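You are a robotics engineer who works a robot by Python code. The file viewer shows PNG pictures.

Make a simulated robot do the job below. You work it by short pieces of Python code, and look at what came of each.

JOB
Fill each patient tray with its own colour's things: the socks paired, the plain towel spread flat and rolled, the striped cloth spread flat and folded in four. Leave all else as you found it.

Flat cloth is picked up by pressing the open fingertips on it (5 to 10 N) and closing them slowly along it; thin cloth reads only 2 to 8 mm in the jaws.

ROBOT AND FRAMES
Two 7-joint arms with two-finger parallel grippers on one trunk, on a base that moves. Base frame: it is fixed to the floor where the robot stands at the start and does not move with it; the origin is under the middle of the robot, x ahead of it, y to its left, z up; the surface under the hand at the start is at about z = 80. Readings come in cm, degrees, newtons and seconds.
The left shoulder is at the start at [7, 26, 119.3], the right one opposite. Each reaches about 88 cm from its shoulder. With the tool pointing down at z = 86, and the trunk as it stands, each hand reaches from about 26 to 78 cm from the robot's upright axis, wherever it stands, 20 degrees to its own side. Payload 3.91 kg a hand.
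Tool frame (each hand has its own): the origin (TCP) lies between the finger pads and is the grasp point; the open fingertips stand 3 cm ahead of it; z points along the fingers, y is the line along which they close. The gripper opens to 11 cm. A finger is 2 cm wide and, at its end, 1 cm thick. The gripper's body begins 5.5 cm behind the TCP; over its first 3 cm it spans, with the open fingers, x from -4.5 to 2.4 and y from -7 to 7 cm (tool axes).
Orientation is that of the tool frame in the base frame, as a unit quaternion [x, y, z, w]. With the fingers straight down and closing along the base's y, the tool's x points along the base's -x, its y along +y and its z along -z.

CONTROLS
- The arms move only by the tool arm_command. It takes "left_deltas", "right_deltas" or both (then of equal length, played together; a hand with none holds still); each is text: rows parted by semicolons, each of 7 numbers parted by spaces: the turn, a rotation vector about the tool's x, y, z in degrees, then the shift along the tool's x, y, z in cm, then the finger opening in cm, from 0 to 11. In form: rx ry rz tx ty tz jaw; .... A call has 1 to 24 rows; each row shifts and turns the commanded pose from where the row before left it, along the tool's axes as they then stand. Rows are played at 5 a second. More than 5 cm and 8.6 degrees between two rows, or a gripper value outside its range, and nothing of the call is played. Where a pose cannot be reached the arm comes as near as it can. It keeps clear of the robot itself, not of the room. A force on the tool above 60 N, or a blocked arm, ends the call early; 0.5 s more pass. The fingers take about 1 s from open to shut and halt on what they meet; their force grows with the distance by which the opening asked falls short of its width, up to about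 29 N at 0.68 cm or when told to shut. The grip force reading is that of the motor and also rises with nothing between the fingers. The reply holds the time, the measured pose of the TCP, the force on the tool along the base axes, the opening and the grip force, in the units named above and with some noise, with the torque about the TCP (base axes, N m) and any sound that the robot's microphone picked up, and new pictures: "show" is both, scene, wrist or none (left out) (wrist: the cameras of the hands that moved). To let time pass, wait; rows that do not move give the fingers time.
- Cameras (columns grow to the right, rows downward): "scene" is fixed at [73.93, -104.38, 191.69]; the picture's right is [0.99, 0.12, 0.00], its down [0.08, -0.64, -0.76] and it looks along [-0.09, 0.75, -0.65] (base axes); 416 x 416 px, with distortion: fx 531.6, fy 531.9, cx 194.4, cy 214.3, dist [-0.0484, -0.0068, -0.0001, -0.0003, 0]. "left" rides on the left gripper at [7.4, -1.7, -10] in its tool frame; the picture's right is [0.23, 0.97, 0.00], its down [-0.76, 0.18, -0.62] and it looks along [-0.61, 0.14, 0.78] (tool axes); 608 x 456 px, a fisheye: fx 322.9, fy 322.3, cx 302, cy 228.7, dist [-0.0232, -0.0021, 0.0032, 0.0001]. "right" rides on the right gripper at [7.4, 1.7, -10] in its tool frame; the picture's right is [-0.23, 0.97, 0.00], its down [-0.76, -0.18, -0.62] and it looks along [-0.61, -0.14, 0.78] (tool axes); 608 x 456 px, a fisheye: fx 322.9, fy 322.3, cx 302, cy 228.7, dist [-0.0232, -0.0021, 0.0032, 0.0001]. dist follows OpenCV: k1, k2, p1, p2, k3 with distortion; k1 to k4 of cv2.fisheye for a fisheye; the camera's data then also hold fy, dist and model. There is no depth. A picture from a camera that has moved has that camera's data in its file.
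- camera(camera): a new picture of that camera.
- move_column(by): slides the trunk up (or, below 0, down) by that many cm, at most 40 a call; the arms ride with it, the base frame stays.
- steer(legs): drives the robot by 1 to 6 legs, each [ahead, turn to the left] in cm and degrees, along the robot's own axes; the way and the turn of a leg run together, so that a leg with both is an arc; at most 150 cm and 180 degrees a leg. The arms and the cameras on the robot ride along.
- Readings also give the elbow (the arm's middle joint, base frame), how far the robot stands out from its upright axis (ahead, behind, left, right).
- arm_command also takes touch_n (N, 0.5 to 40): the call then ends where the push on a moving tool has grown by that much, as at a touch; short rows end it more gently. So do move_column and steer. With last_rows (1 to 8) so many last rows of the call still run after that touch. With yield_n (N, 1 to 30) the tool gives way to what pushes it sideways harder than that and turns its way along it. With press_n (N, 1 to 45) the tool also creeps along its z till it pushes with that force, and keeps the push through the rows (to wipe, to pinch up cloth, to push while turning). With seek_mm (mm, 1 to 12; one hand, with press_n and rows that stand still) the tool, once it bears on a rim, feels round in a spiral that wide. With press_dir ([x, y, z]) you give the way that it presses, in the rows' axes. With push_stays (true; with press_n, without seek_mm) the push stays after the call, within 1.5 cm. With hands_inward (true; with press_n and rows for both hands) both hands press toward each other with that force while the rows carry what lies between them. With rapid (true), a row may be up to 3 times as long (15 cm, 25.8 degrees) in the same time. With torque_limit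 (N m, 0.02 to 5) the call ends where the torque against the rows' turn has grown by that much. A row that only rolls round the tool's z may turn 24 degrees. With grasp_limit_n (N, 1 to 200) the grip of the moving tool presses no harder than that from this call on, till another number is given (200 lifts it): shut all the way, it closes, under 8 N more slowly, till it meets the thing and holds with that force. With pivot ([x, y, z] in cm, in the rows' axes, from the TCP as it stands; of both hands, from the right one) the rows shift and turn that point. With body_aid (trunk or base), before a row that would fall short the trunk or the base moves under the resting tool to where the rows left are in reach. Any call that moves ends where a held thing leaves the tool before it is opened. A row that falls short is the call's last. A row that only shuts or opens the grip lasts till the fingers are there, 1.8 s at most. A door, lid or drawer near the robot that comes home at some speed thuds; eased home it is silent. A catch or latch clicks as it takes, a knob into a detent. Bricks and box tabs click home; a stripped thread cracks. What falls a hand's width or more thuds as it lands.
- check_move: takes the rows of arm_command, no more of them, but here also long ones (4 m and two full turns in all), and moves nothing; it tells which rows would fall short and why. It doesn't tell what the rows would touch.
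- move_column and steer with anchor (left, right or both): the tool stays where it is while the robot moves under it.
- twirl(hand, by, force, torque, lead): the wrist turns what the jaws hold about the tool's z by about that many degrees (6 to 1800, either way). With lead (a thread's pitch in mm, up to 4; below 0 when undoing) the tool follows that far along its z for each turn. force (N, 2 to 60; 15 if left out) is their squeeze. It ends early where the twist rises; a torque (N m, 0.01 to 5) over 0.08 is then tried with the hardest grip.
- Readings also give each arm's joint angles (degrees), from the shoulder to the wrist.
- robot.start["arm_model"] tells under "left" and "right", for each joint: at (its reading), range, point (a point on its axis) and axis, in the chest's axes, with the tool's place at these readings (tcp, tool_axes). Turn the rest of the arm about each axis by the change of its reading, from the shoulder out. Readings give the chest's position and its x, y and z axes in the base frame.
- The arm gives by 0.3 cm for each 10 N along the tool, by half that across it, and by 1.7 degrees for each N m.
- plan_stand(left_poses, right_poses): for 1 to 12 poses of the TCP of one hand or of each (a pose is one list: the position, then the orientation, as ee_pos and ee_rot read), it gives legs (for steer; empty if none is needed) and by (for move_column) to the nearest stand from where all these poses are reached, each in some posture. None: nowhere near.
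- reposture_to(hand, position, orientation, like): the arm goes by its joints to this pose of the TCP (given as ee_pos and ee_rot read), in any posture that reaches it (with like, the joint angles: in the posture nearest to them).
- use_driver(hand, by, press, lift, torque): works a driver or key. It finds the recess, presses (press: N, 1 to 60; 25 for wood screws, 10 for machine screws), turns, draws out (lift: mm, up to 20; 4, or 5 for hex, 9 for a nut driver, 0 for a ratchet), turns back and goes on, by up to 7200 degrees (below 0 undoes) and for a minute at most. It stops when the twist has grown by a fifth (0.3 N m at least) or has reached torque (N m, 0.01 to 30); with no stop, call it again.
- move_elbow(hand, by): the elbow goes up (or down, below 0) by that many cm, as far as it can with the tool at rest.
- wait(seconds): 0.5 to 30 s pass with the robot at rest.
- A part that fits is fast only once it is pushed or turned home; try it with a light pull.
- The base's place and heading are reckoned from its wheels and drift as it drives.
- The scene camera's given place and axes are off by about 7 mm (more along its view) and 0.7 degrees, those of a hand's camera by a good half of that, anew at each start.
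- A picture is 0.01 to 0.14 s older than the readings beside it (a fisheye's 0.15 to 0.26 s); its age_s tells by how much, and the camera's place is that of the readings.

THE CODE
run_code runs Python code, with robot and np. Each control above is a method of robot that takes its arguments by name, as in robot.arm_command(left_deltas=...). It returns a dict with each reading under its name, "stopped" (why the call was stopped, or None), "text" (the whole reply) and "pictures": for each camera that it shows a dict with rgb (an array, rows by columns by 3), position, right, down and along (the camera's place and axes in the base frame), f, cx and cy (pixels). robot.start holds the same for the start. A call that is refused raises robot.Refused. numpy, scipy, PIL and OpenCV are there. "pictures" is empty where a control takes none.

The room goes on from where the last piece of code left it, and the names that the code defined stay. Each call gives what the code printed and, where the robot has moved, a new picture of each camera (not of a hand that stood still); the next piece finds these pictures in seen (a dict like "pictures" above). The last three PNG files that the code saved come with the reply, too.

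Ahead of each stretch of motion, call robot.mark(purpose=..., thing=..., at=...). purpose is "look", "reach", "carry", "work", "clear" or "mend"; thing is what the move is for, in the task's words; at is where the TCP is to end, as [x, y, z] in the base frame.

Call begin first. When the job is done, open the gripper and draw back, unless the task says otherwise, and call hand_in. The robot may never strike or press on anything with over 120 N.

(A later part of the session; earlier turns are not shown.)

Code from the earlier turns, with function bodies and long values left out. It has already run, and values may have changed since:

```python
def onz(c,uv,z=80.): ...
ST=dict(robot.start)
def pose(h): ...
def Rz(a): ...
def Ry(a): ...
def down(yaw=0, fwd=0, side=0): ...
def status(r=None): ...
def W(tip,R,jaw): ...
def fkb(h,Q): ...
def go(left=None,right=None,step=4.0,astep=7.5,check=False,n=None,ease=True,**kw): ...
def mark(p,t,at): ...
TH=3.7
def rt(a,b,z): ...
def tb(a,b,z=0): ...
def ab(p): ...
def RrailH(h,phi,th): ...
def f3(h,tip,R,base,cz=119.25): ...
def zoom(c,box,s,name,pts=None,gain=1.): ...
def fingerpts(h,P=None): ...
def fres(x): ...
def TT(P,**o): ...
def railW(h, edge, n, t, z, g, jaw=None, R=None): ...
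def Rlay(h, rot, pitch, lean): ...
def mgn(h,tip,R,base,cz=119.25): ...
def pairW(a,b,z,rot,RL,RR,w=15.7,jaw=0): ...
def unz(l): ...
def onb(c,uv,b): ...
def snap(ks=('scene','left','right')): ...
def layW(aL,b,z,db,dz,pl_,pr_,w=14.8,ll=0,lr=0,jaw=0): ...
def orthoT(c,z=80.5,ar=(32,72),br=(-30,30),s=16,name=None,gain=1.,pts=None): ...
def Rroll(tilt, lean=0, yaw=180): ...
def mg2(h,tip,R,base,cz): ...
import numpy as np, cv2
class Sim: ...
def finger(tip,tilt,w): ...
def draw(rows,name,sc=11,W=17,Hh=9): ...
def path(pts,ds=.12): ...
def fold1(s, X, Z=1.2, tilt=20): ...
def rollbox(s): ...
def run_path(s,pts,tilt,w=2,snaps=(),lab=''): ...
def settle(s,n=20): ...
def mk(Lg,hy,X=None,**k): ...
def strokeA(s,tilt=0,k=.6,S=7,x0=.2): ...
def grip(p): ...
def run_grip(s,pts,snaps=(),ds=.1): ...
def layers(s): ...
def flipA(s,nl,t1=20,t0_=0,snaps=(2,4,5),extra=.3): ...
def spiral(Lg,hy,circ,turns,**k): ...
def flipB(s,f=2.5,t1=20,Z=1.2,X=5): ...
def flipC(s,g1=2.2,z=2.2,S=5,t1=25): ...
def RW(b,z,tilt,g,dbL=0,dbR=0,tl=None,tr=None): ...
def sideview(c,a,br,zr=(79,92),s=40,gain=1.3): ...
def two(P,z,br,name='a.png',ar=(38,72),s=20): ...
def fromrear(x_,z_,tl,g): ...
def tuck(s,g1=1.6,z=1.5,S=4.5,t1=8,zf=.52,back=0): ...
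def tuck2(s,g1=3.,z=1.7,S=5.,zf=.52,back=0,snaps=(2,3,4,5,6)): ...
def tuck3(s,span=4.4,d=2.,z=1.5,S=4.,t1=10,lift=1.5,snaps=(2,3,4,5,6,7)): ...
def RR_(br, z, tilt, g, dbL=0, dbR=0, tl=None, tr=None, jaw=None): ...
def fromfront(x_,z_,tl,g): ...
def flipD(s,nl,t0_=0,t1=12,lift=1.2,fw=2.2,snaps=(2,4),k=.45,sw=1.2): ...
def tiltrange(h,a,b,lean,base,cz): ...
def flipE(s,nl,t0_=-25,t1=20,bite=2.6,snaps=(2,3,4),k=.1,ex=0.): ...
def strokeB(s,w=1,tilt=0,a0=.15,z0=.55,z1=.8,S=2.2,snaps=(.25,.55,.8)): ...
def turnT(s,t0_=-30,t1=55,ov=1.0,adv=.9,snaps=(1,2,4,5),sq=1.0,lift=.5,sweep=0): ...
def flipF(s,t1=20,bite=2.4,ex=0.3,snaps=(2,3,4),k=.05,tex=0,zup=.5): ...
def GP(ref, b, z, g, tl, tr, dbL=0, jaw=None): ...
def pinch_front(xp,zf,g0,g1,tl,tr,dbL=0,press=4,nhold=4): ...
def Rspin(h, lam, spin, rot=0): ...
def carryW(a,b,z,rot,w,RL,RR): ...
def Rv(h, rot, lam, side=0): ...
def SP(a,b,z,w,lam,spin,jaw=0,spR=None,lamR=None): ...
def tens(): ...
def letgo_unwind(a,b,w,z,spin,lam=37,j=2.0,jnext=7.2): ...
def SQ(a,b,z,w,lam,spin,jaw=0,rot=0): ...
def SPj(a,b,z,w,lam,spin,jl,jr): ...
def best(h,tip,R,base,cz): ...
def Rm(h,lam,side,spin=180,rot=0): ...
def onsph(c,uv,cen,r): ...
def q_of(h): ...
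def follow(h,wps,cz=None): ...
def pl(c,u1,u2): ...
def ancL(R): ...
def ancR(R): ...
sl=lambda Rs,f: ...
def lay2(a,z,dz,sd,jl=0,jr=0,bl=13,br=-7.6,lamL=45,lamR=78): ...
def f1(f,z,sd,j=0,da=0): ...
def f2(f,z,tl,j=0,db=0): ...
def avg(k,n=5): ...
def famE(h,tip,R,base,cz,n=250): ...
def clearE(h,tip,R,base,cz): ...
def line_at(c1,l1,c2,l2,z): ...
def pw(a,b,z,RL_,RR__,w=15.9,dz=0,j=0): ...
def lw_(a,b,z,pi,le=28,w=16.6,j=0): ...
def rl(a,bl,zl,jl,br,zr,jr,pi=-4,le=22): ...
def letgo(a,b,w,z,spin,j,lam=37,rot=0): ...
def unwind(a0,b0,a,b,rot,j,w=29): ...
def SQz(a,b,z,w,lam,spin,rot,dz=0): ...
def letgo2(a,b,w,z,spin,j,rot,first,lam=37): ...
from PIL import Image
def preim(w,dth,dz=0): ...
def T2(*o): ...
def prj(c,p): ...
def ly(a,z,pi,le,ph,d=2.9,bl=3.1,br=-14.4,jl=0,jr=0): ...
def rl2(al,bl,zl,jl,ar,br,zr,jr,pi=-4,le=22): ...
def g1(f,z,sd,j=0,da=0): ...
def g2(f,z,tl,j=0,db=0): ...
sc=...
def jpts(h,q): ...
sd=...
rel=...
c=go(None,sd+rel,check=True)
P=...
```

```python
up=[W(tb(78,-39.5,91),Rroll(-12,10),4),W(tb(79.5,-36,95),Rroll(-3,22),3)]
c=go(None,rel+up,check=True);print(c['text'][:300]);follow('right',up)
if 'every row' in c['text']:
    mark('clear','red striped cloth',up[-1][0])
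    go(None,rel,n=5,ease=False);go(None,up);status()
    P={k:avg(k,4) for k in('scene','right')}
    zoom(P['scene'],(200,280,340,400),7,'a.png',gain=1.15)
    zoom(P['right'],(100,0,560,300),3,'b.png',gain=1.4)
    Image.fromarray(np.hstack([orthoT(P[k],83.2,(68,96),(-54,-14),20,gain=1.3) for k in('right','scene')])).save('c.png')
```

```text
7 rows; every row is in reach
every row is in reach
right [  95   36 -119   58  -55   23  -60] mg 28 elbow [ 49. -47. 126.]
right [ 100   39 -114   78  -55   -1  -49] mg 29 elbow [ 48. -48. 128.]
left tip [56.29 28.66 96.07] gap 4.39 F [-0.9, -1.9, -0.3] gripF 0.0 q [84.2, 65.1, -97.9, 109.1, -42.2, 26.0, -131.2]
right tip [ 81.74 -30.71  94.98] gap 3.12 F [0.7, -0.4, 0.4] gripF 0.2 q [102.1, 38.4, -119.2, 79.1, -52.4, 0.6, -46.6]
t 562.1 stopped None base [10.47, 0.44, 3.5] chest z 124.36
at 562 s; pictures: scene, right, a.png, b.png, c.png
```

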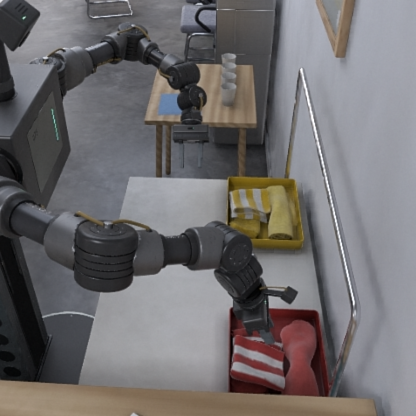

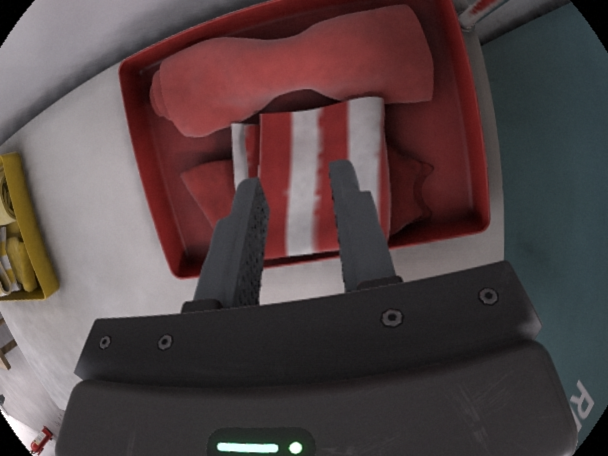

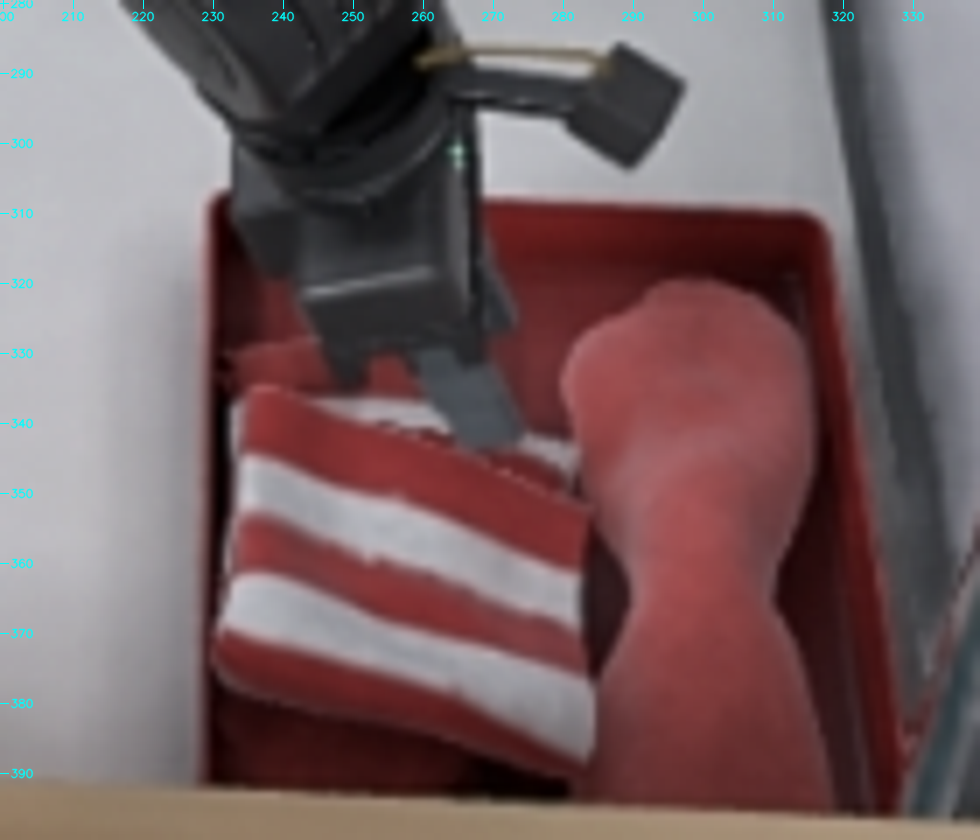

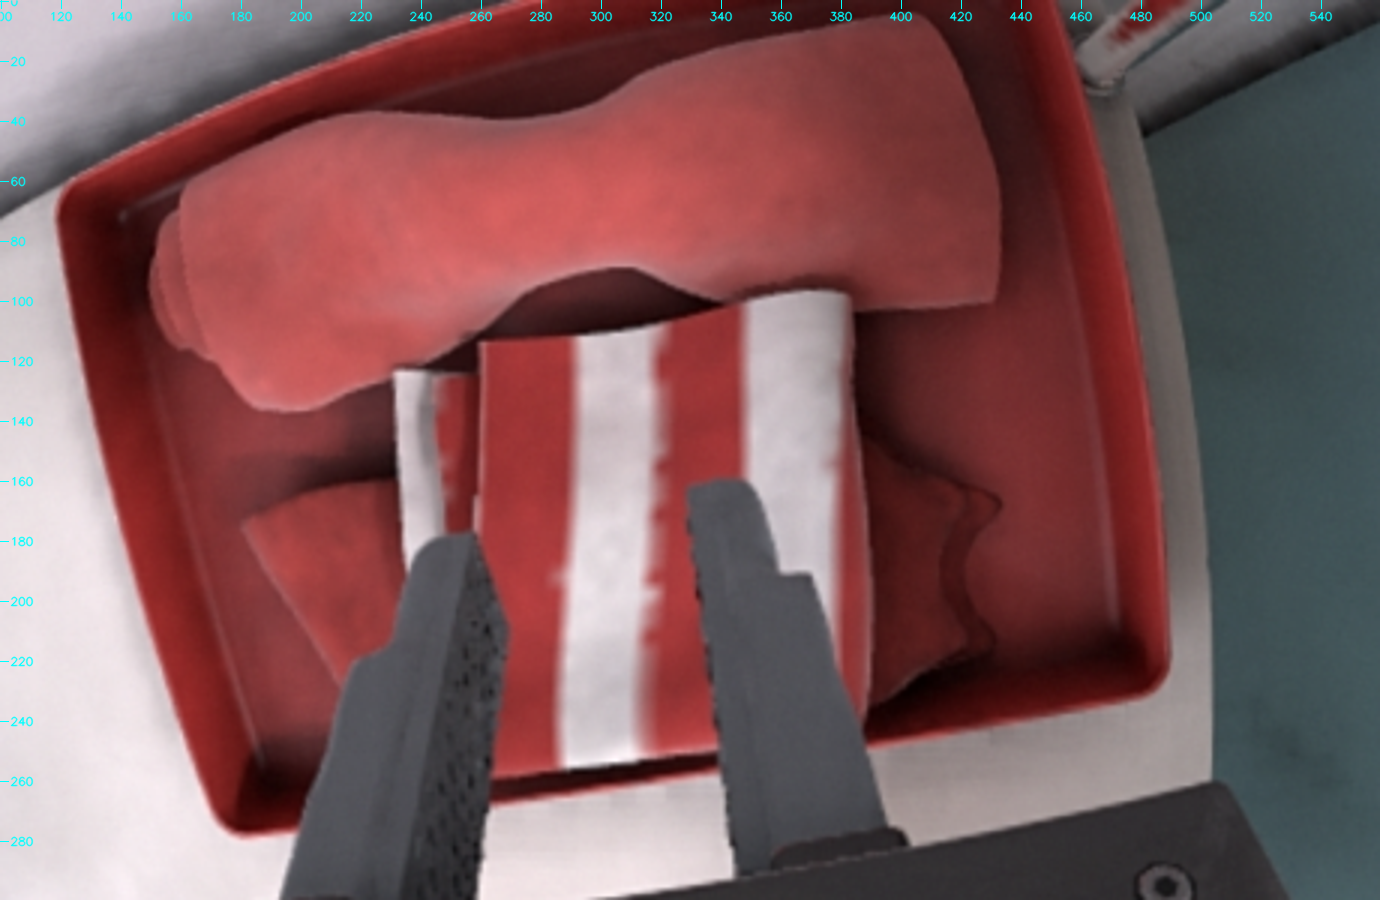

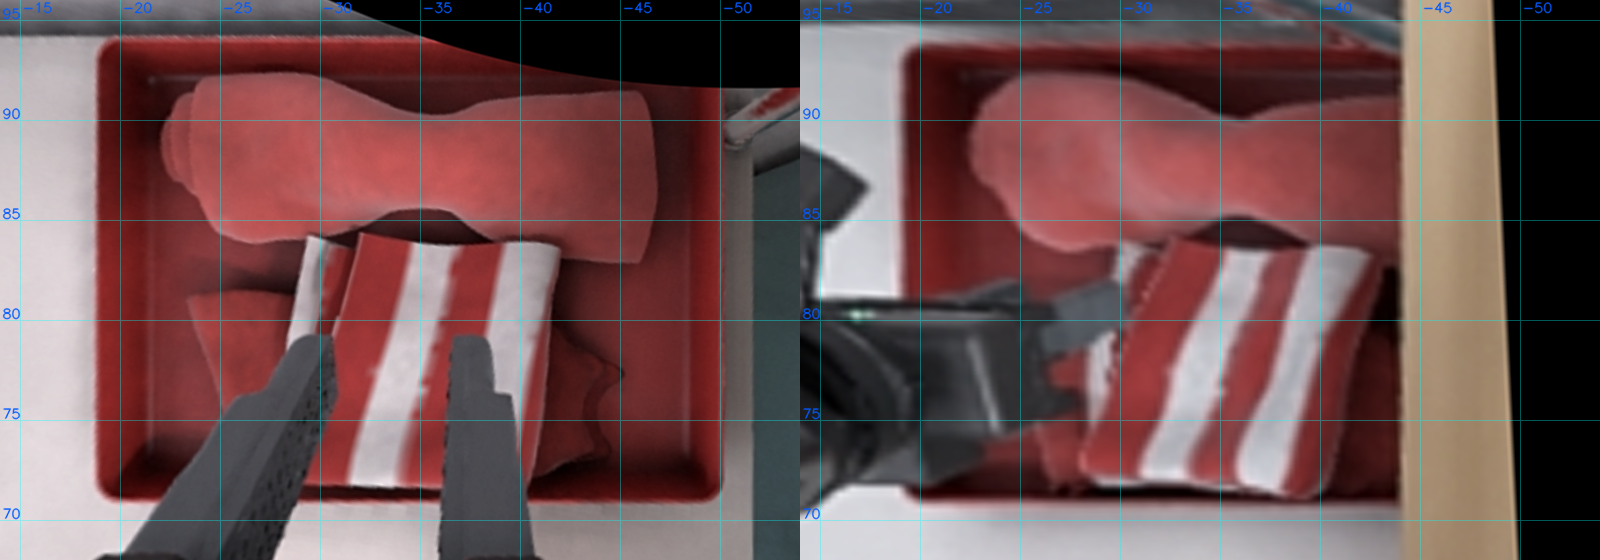

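```python
P={k:avg(k,6) for k in('scene','left','right')}
zoom(P['left'],(0,25,220,325),4,'a.png',gain=1.6)
zoom(P['scene'],(220,170,310,255),11,'b.png',gain=1.15)
Image.fromarray(np.hstack([orthoT(P[k],83.2,(66,96),(3,41),22,gain=g) for k,g in(('left',1.6),('scene',1.2))])).save('c.png')
```

```text
at 562 s; pictures: a.png, b.png, c.png
```

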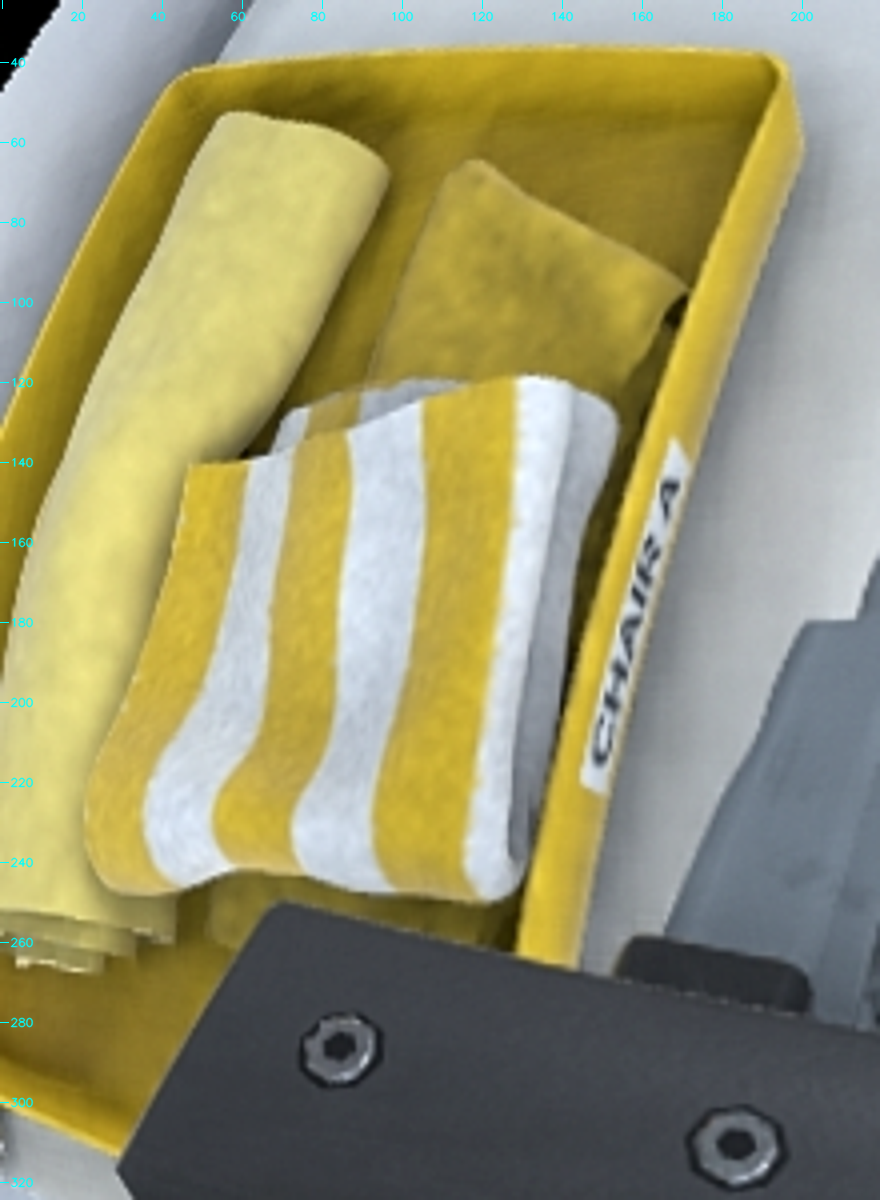

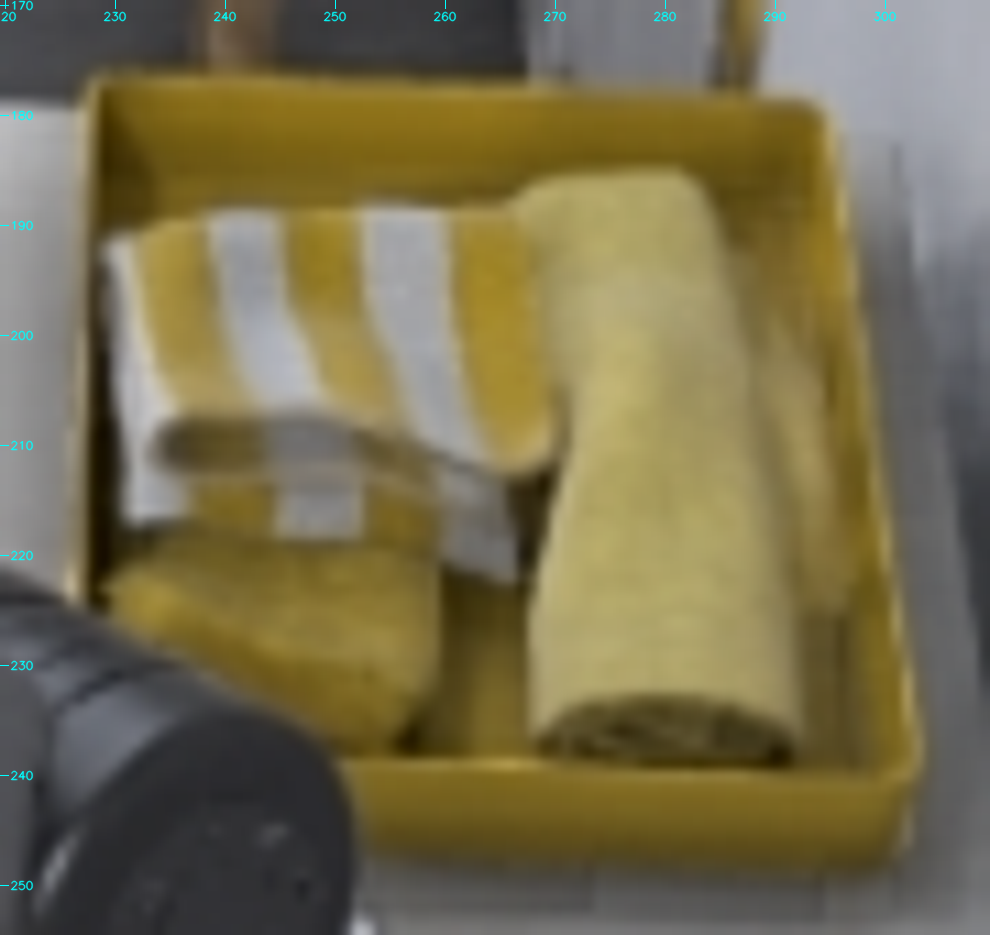

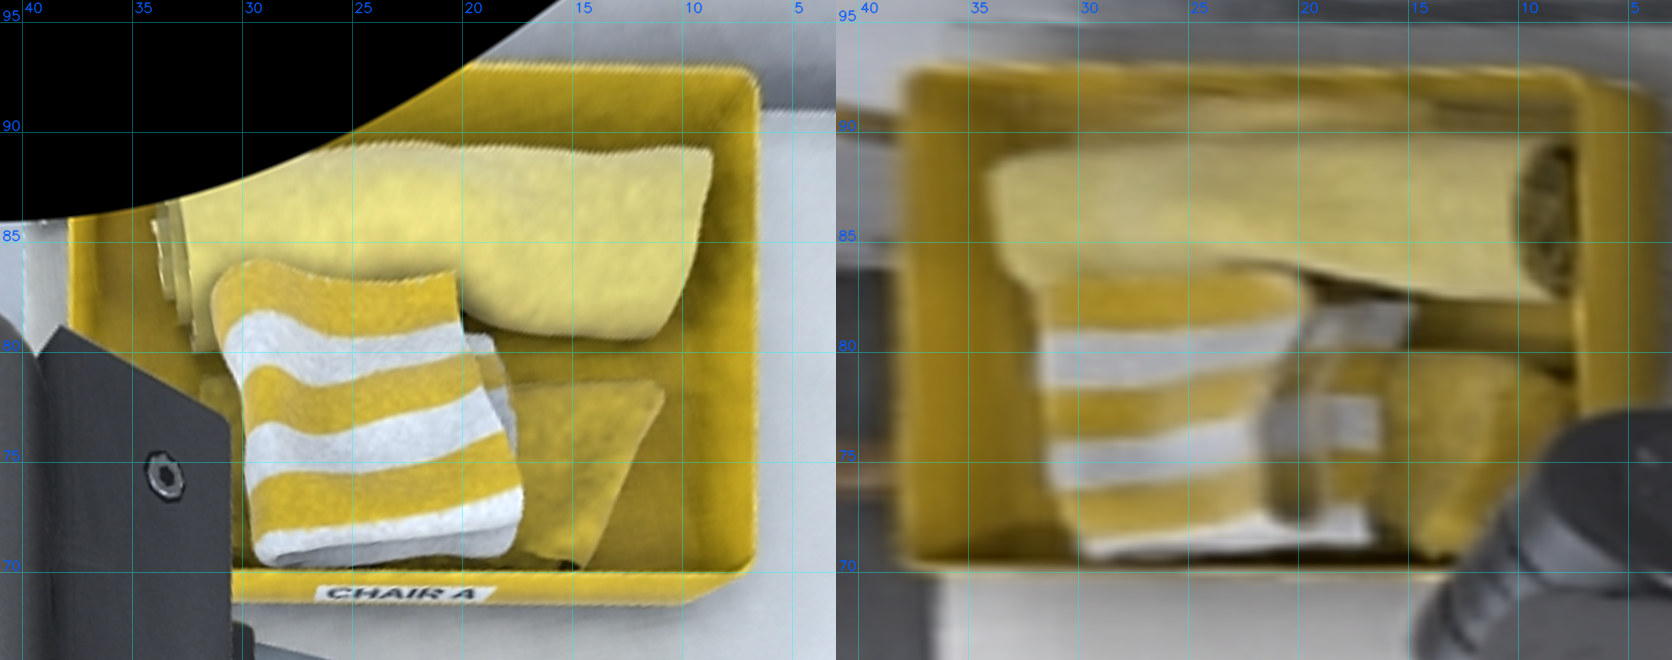

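```python
Re=Rz(TH-18)@Ry(-62)@down(180)
wr=[W(tb(72,-25,97),sl([pose('right')[1],Re],.5),6),W(tb(63,-11,91.5),Re,9)]
follow('right',wr)
c=go(None,wr,check=True);print(c['text'][:300])
if 'every row' in c['text']:
    mark('clear','red striped cloth',wr[-1][0]);go(None,wr);status()
    P={k:avg(k,6) for k in('scene','right')}
    zoom(P['right'],(330,0,600,230),5,'a.png',gain=1.4)
    zoom(P['scene'],(215,295,345,405),8,'b.png',gain=1.15)
```

```text
right [ 103   30 -118  114  -66  -40    0] mg 17 elbow [ 51. -43. 131.]
right no ik
10 rows; right hand would fall short: row 9, 10 (row 9: joint 3, 5 at its end (1 is at the shoulder); short by 3.8 cm and 5.0 degrees; the last pose is in reach with the trunk moved by 5.0 cm; with body_aid the robot looks for a place from which the rows are in reach)
right hand would fall short: row 9, 10 (row 9: joint 3, 5 at its end (1 is at the shoulder); short by 3.8 cm and 5.0 degrees; the last pose is in reach with the trunk moved by 5.0 cm; with body_aid the robot looks for a place from which the rows are in reach)
at 562 s; pictures: scene
```

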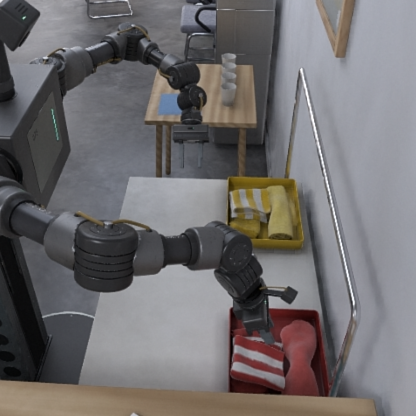

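```python
for az,le in((-12,50),(-5,50),(0,50),(0,42),(5,45)):
    Re=Rz(TH+az)@Ry(-le)@down(180)
    wr=[W(tb(72,-24,96.5),sl([pose('right')[1],Re],.5),6),W(tb(64,-9,91),Re,9)]
    c=go(None,wr,check=True);print(az,le,c['text'][:80])
    if 'every row' in c['text']:break
if 'every row' in c['text']:
    follow('right',wr)
    mark('clear','red striped cloth',wr[-1][0]);go(None,wr);status()
    P={k:avg(k,6) for k in('scene','right')}
    zoom(P['right'],(360,0,608,230),5,'a.png',gain=1.4)
    zoom(P['scene'],(215,295,345,405),8,'b.png',gain=1.15)
```

```text
10 rows; every row is in reach
-12 50 every row is in reach
right [ 103   31 -117  111  -63  -32   -7] mg 21 elbow [ 51. -44. 131.]
right [ 101  -18 -138  114  -82  -39   64] mg 1 elbow [ 53. -13. 129.]
left tip [56.27 28.68 96.07] gap 4.39 F [-1.2, -2.2, 0.0] gripF 0.2 q [84.0, 65.0, -97.9, 109.0, -42.0, 25.9, -131.4]
right tip [64.32 -4.81 91.04] gap 9.05 F [0.1, -0.2, 0.4] gripF 0.1 q [102.4, -19.5, -139.8, 115.1, -80.6, -38.4, 65.8]
t 565.1 stopped None base [10.47, 0.44, 3.5] chest z 124.53
at 565 s; pictures: scene, right, a.png, b.png
```

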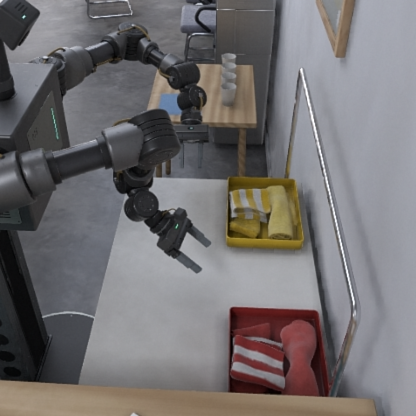

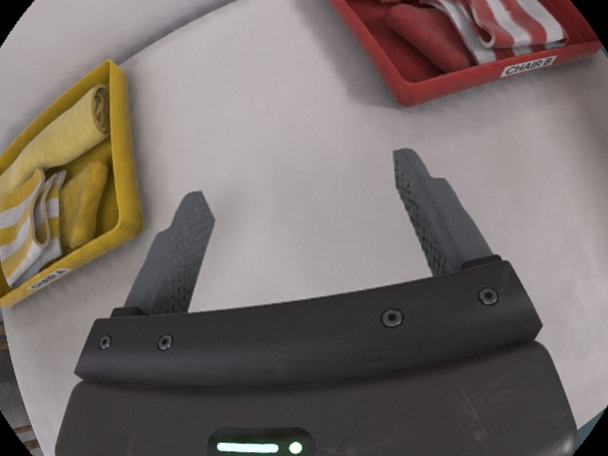

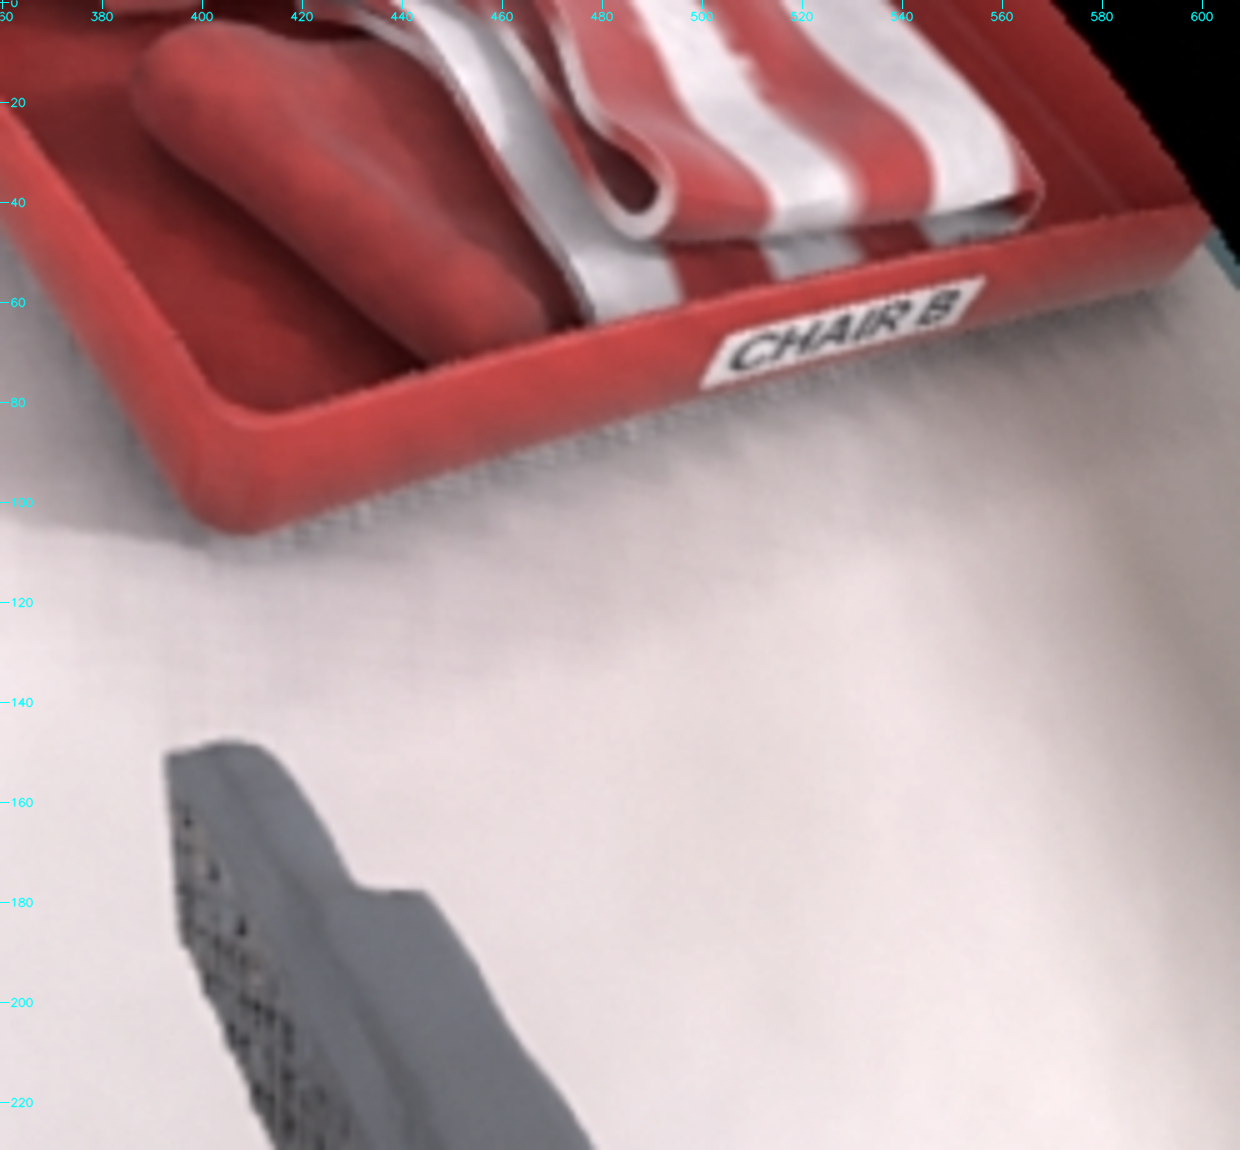

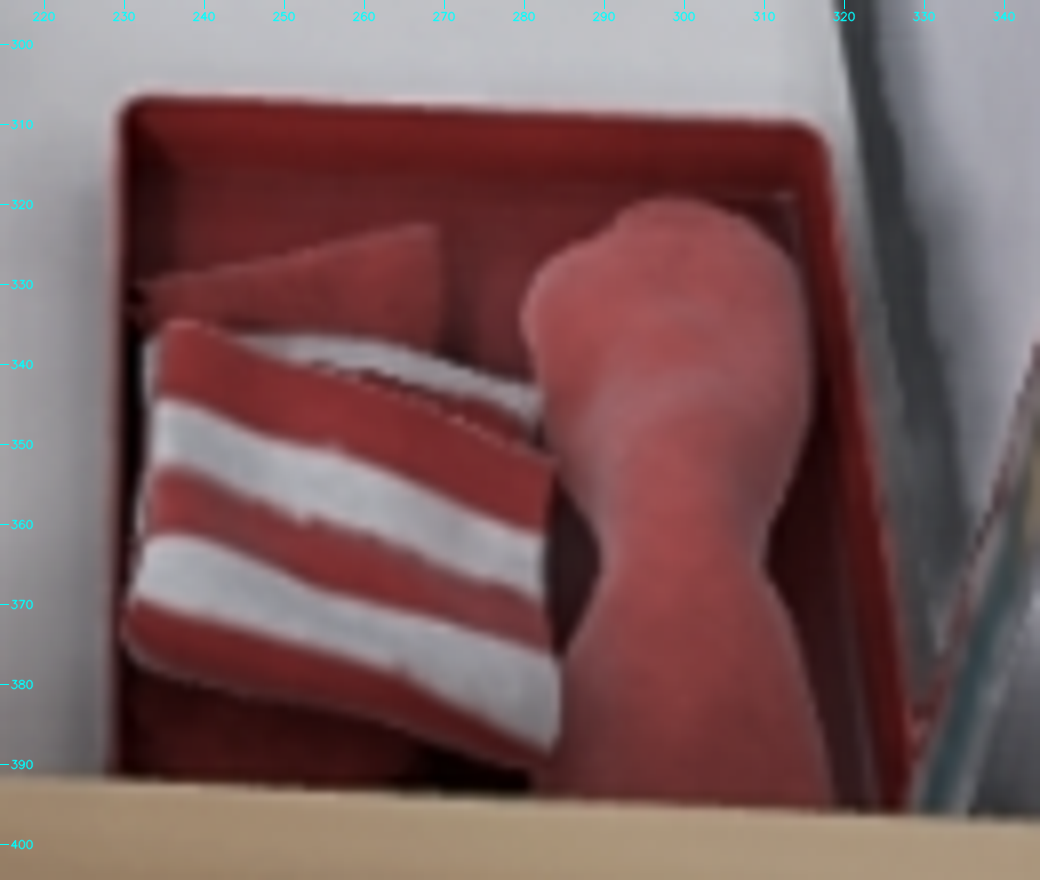

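```python
S0=robot.start['pictures']['scene']['rgb'];S1=avg('scene',5)['rgb']
Image.fromarray(np.hstack([cv2.resize(x,None,fx=2.2,fy=2.2,interpolation=cv2.INTER_CUBIC) for x in(S0,S1)])).save('a.png')
zoom(P['right'],(0,45,160,310),4,'b.png',gain=1.3);status()
```

```text
left tip [56.27 28.68 96.07] gap 4.39 F [-1.2, -2.2, 0.0] gripF 0.2 q [84.0, 65.0, -97.9, 109.0, -42.0, 25.9, -131.4]
right tip [64.32 -4.81 91.04] gap 9.05 F [0.1, -0.2, 0.4] gripF 0.1 q [102.4, -19.5, -139.8, 115.1, -80.6, -38.4, 65.8]
t 565.1 stopped None base [10.47, 0.44, 3.5] chest z 124.53
at 565 s; pictures: a.png, b.png
```

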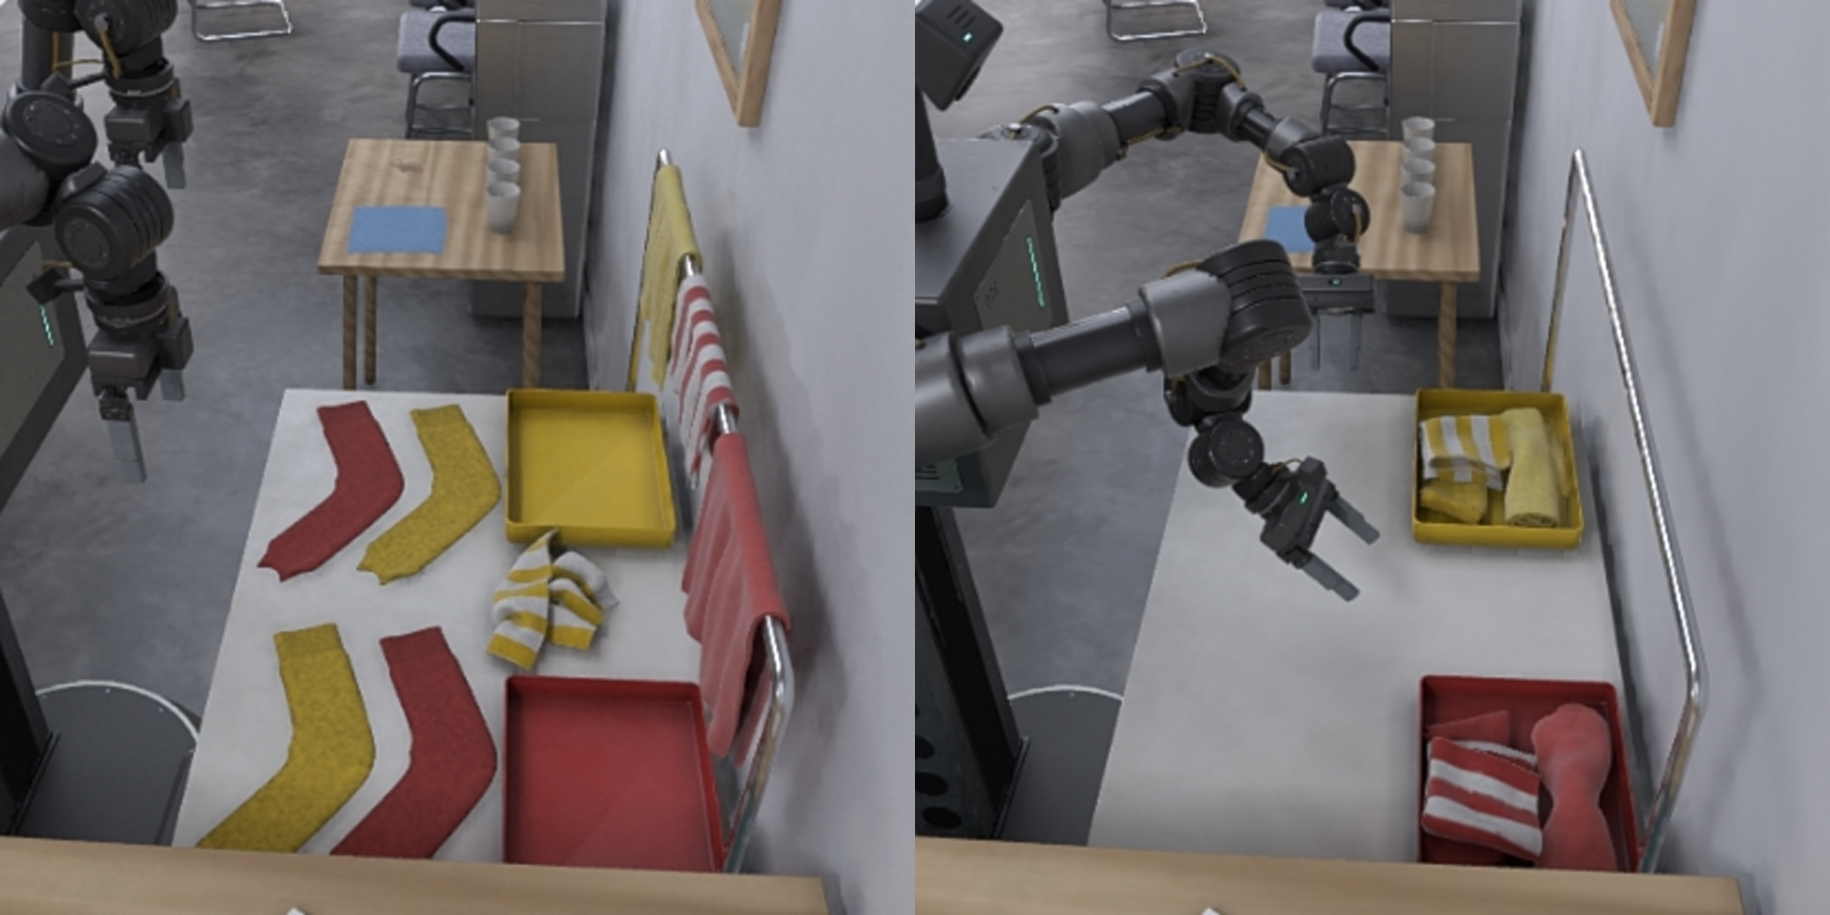

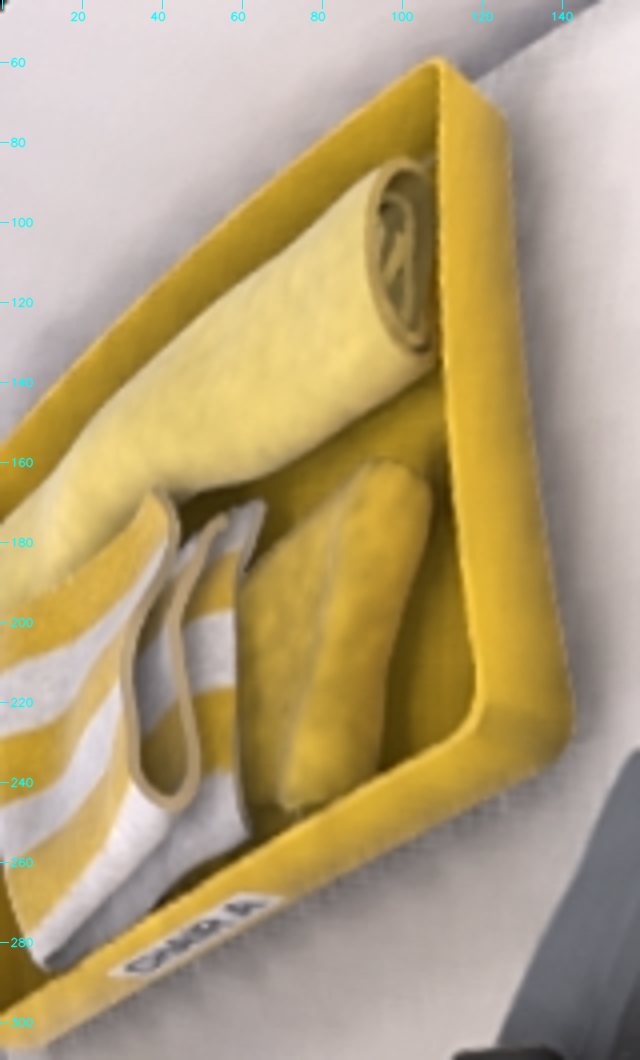

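Request:
hand_in()

```text
Handed in.
```

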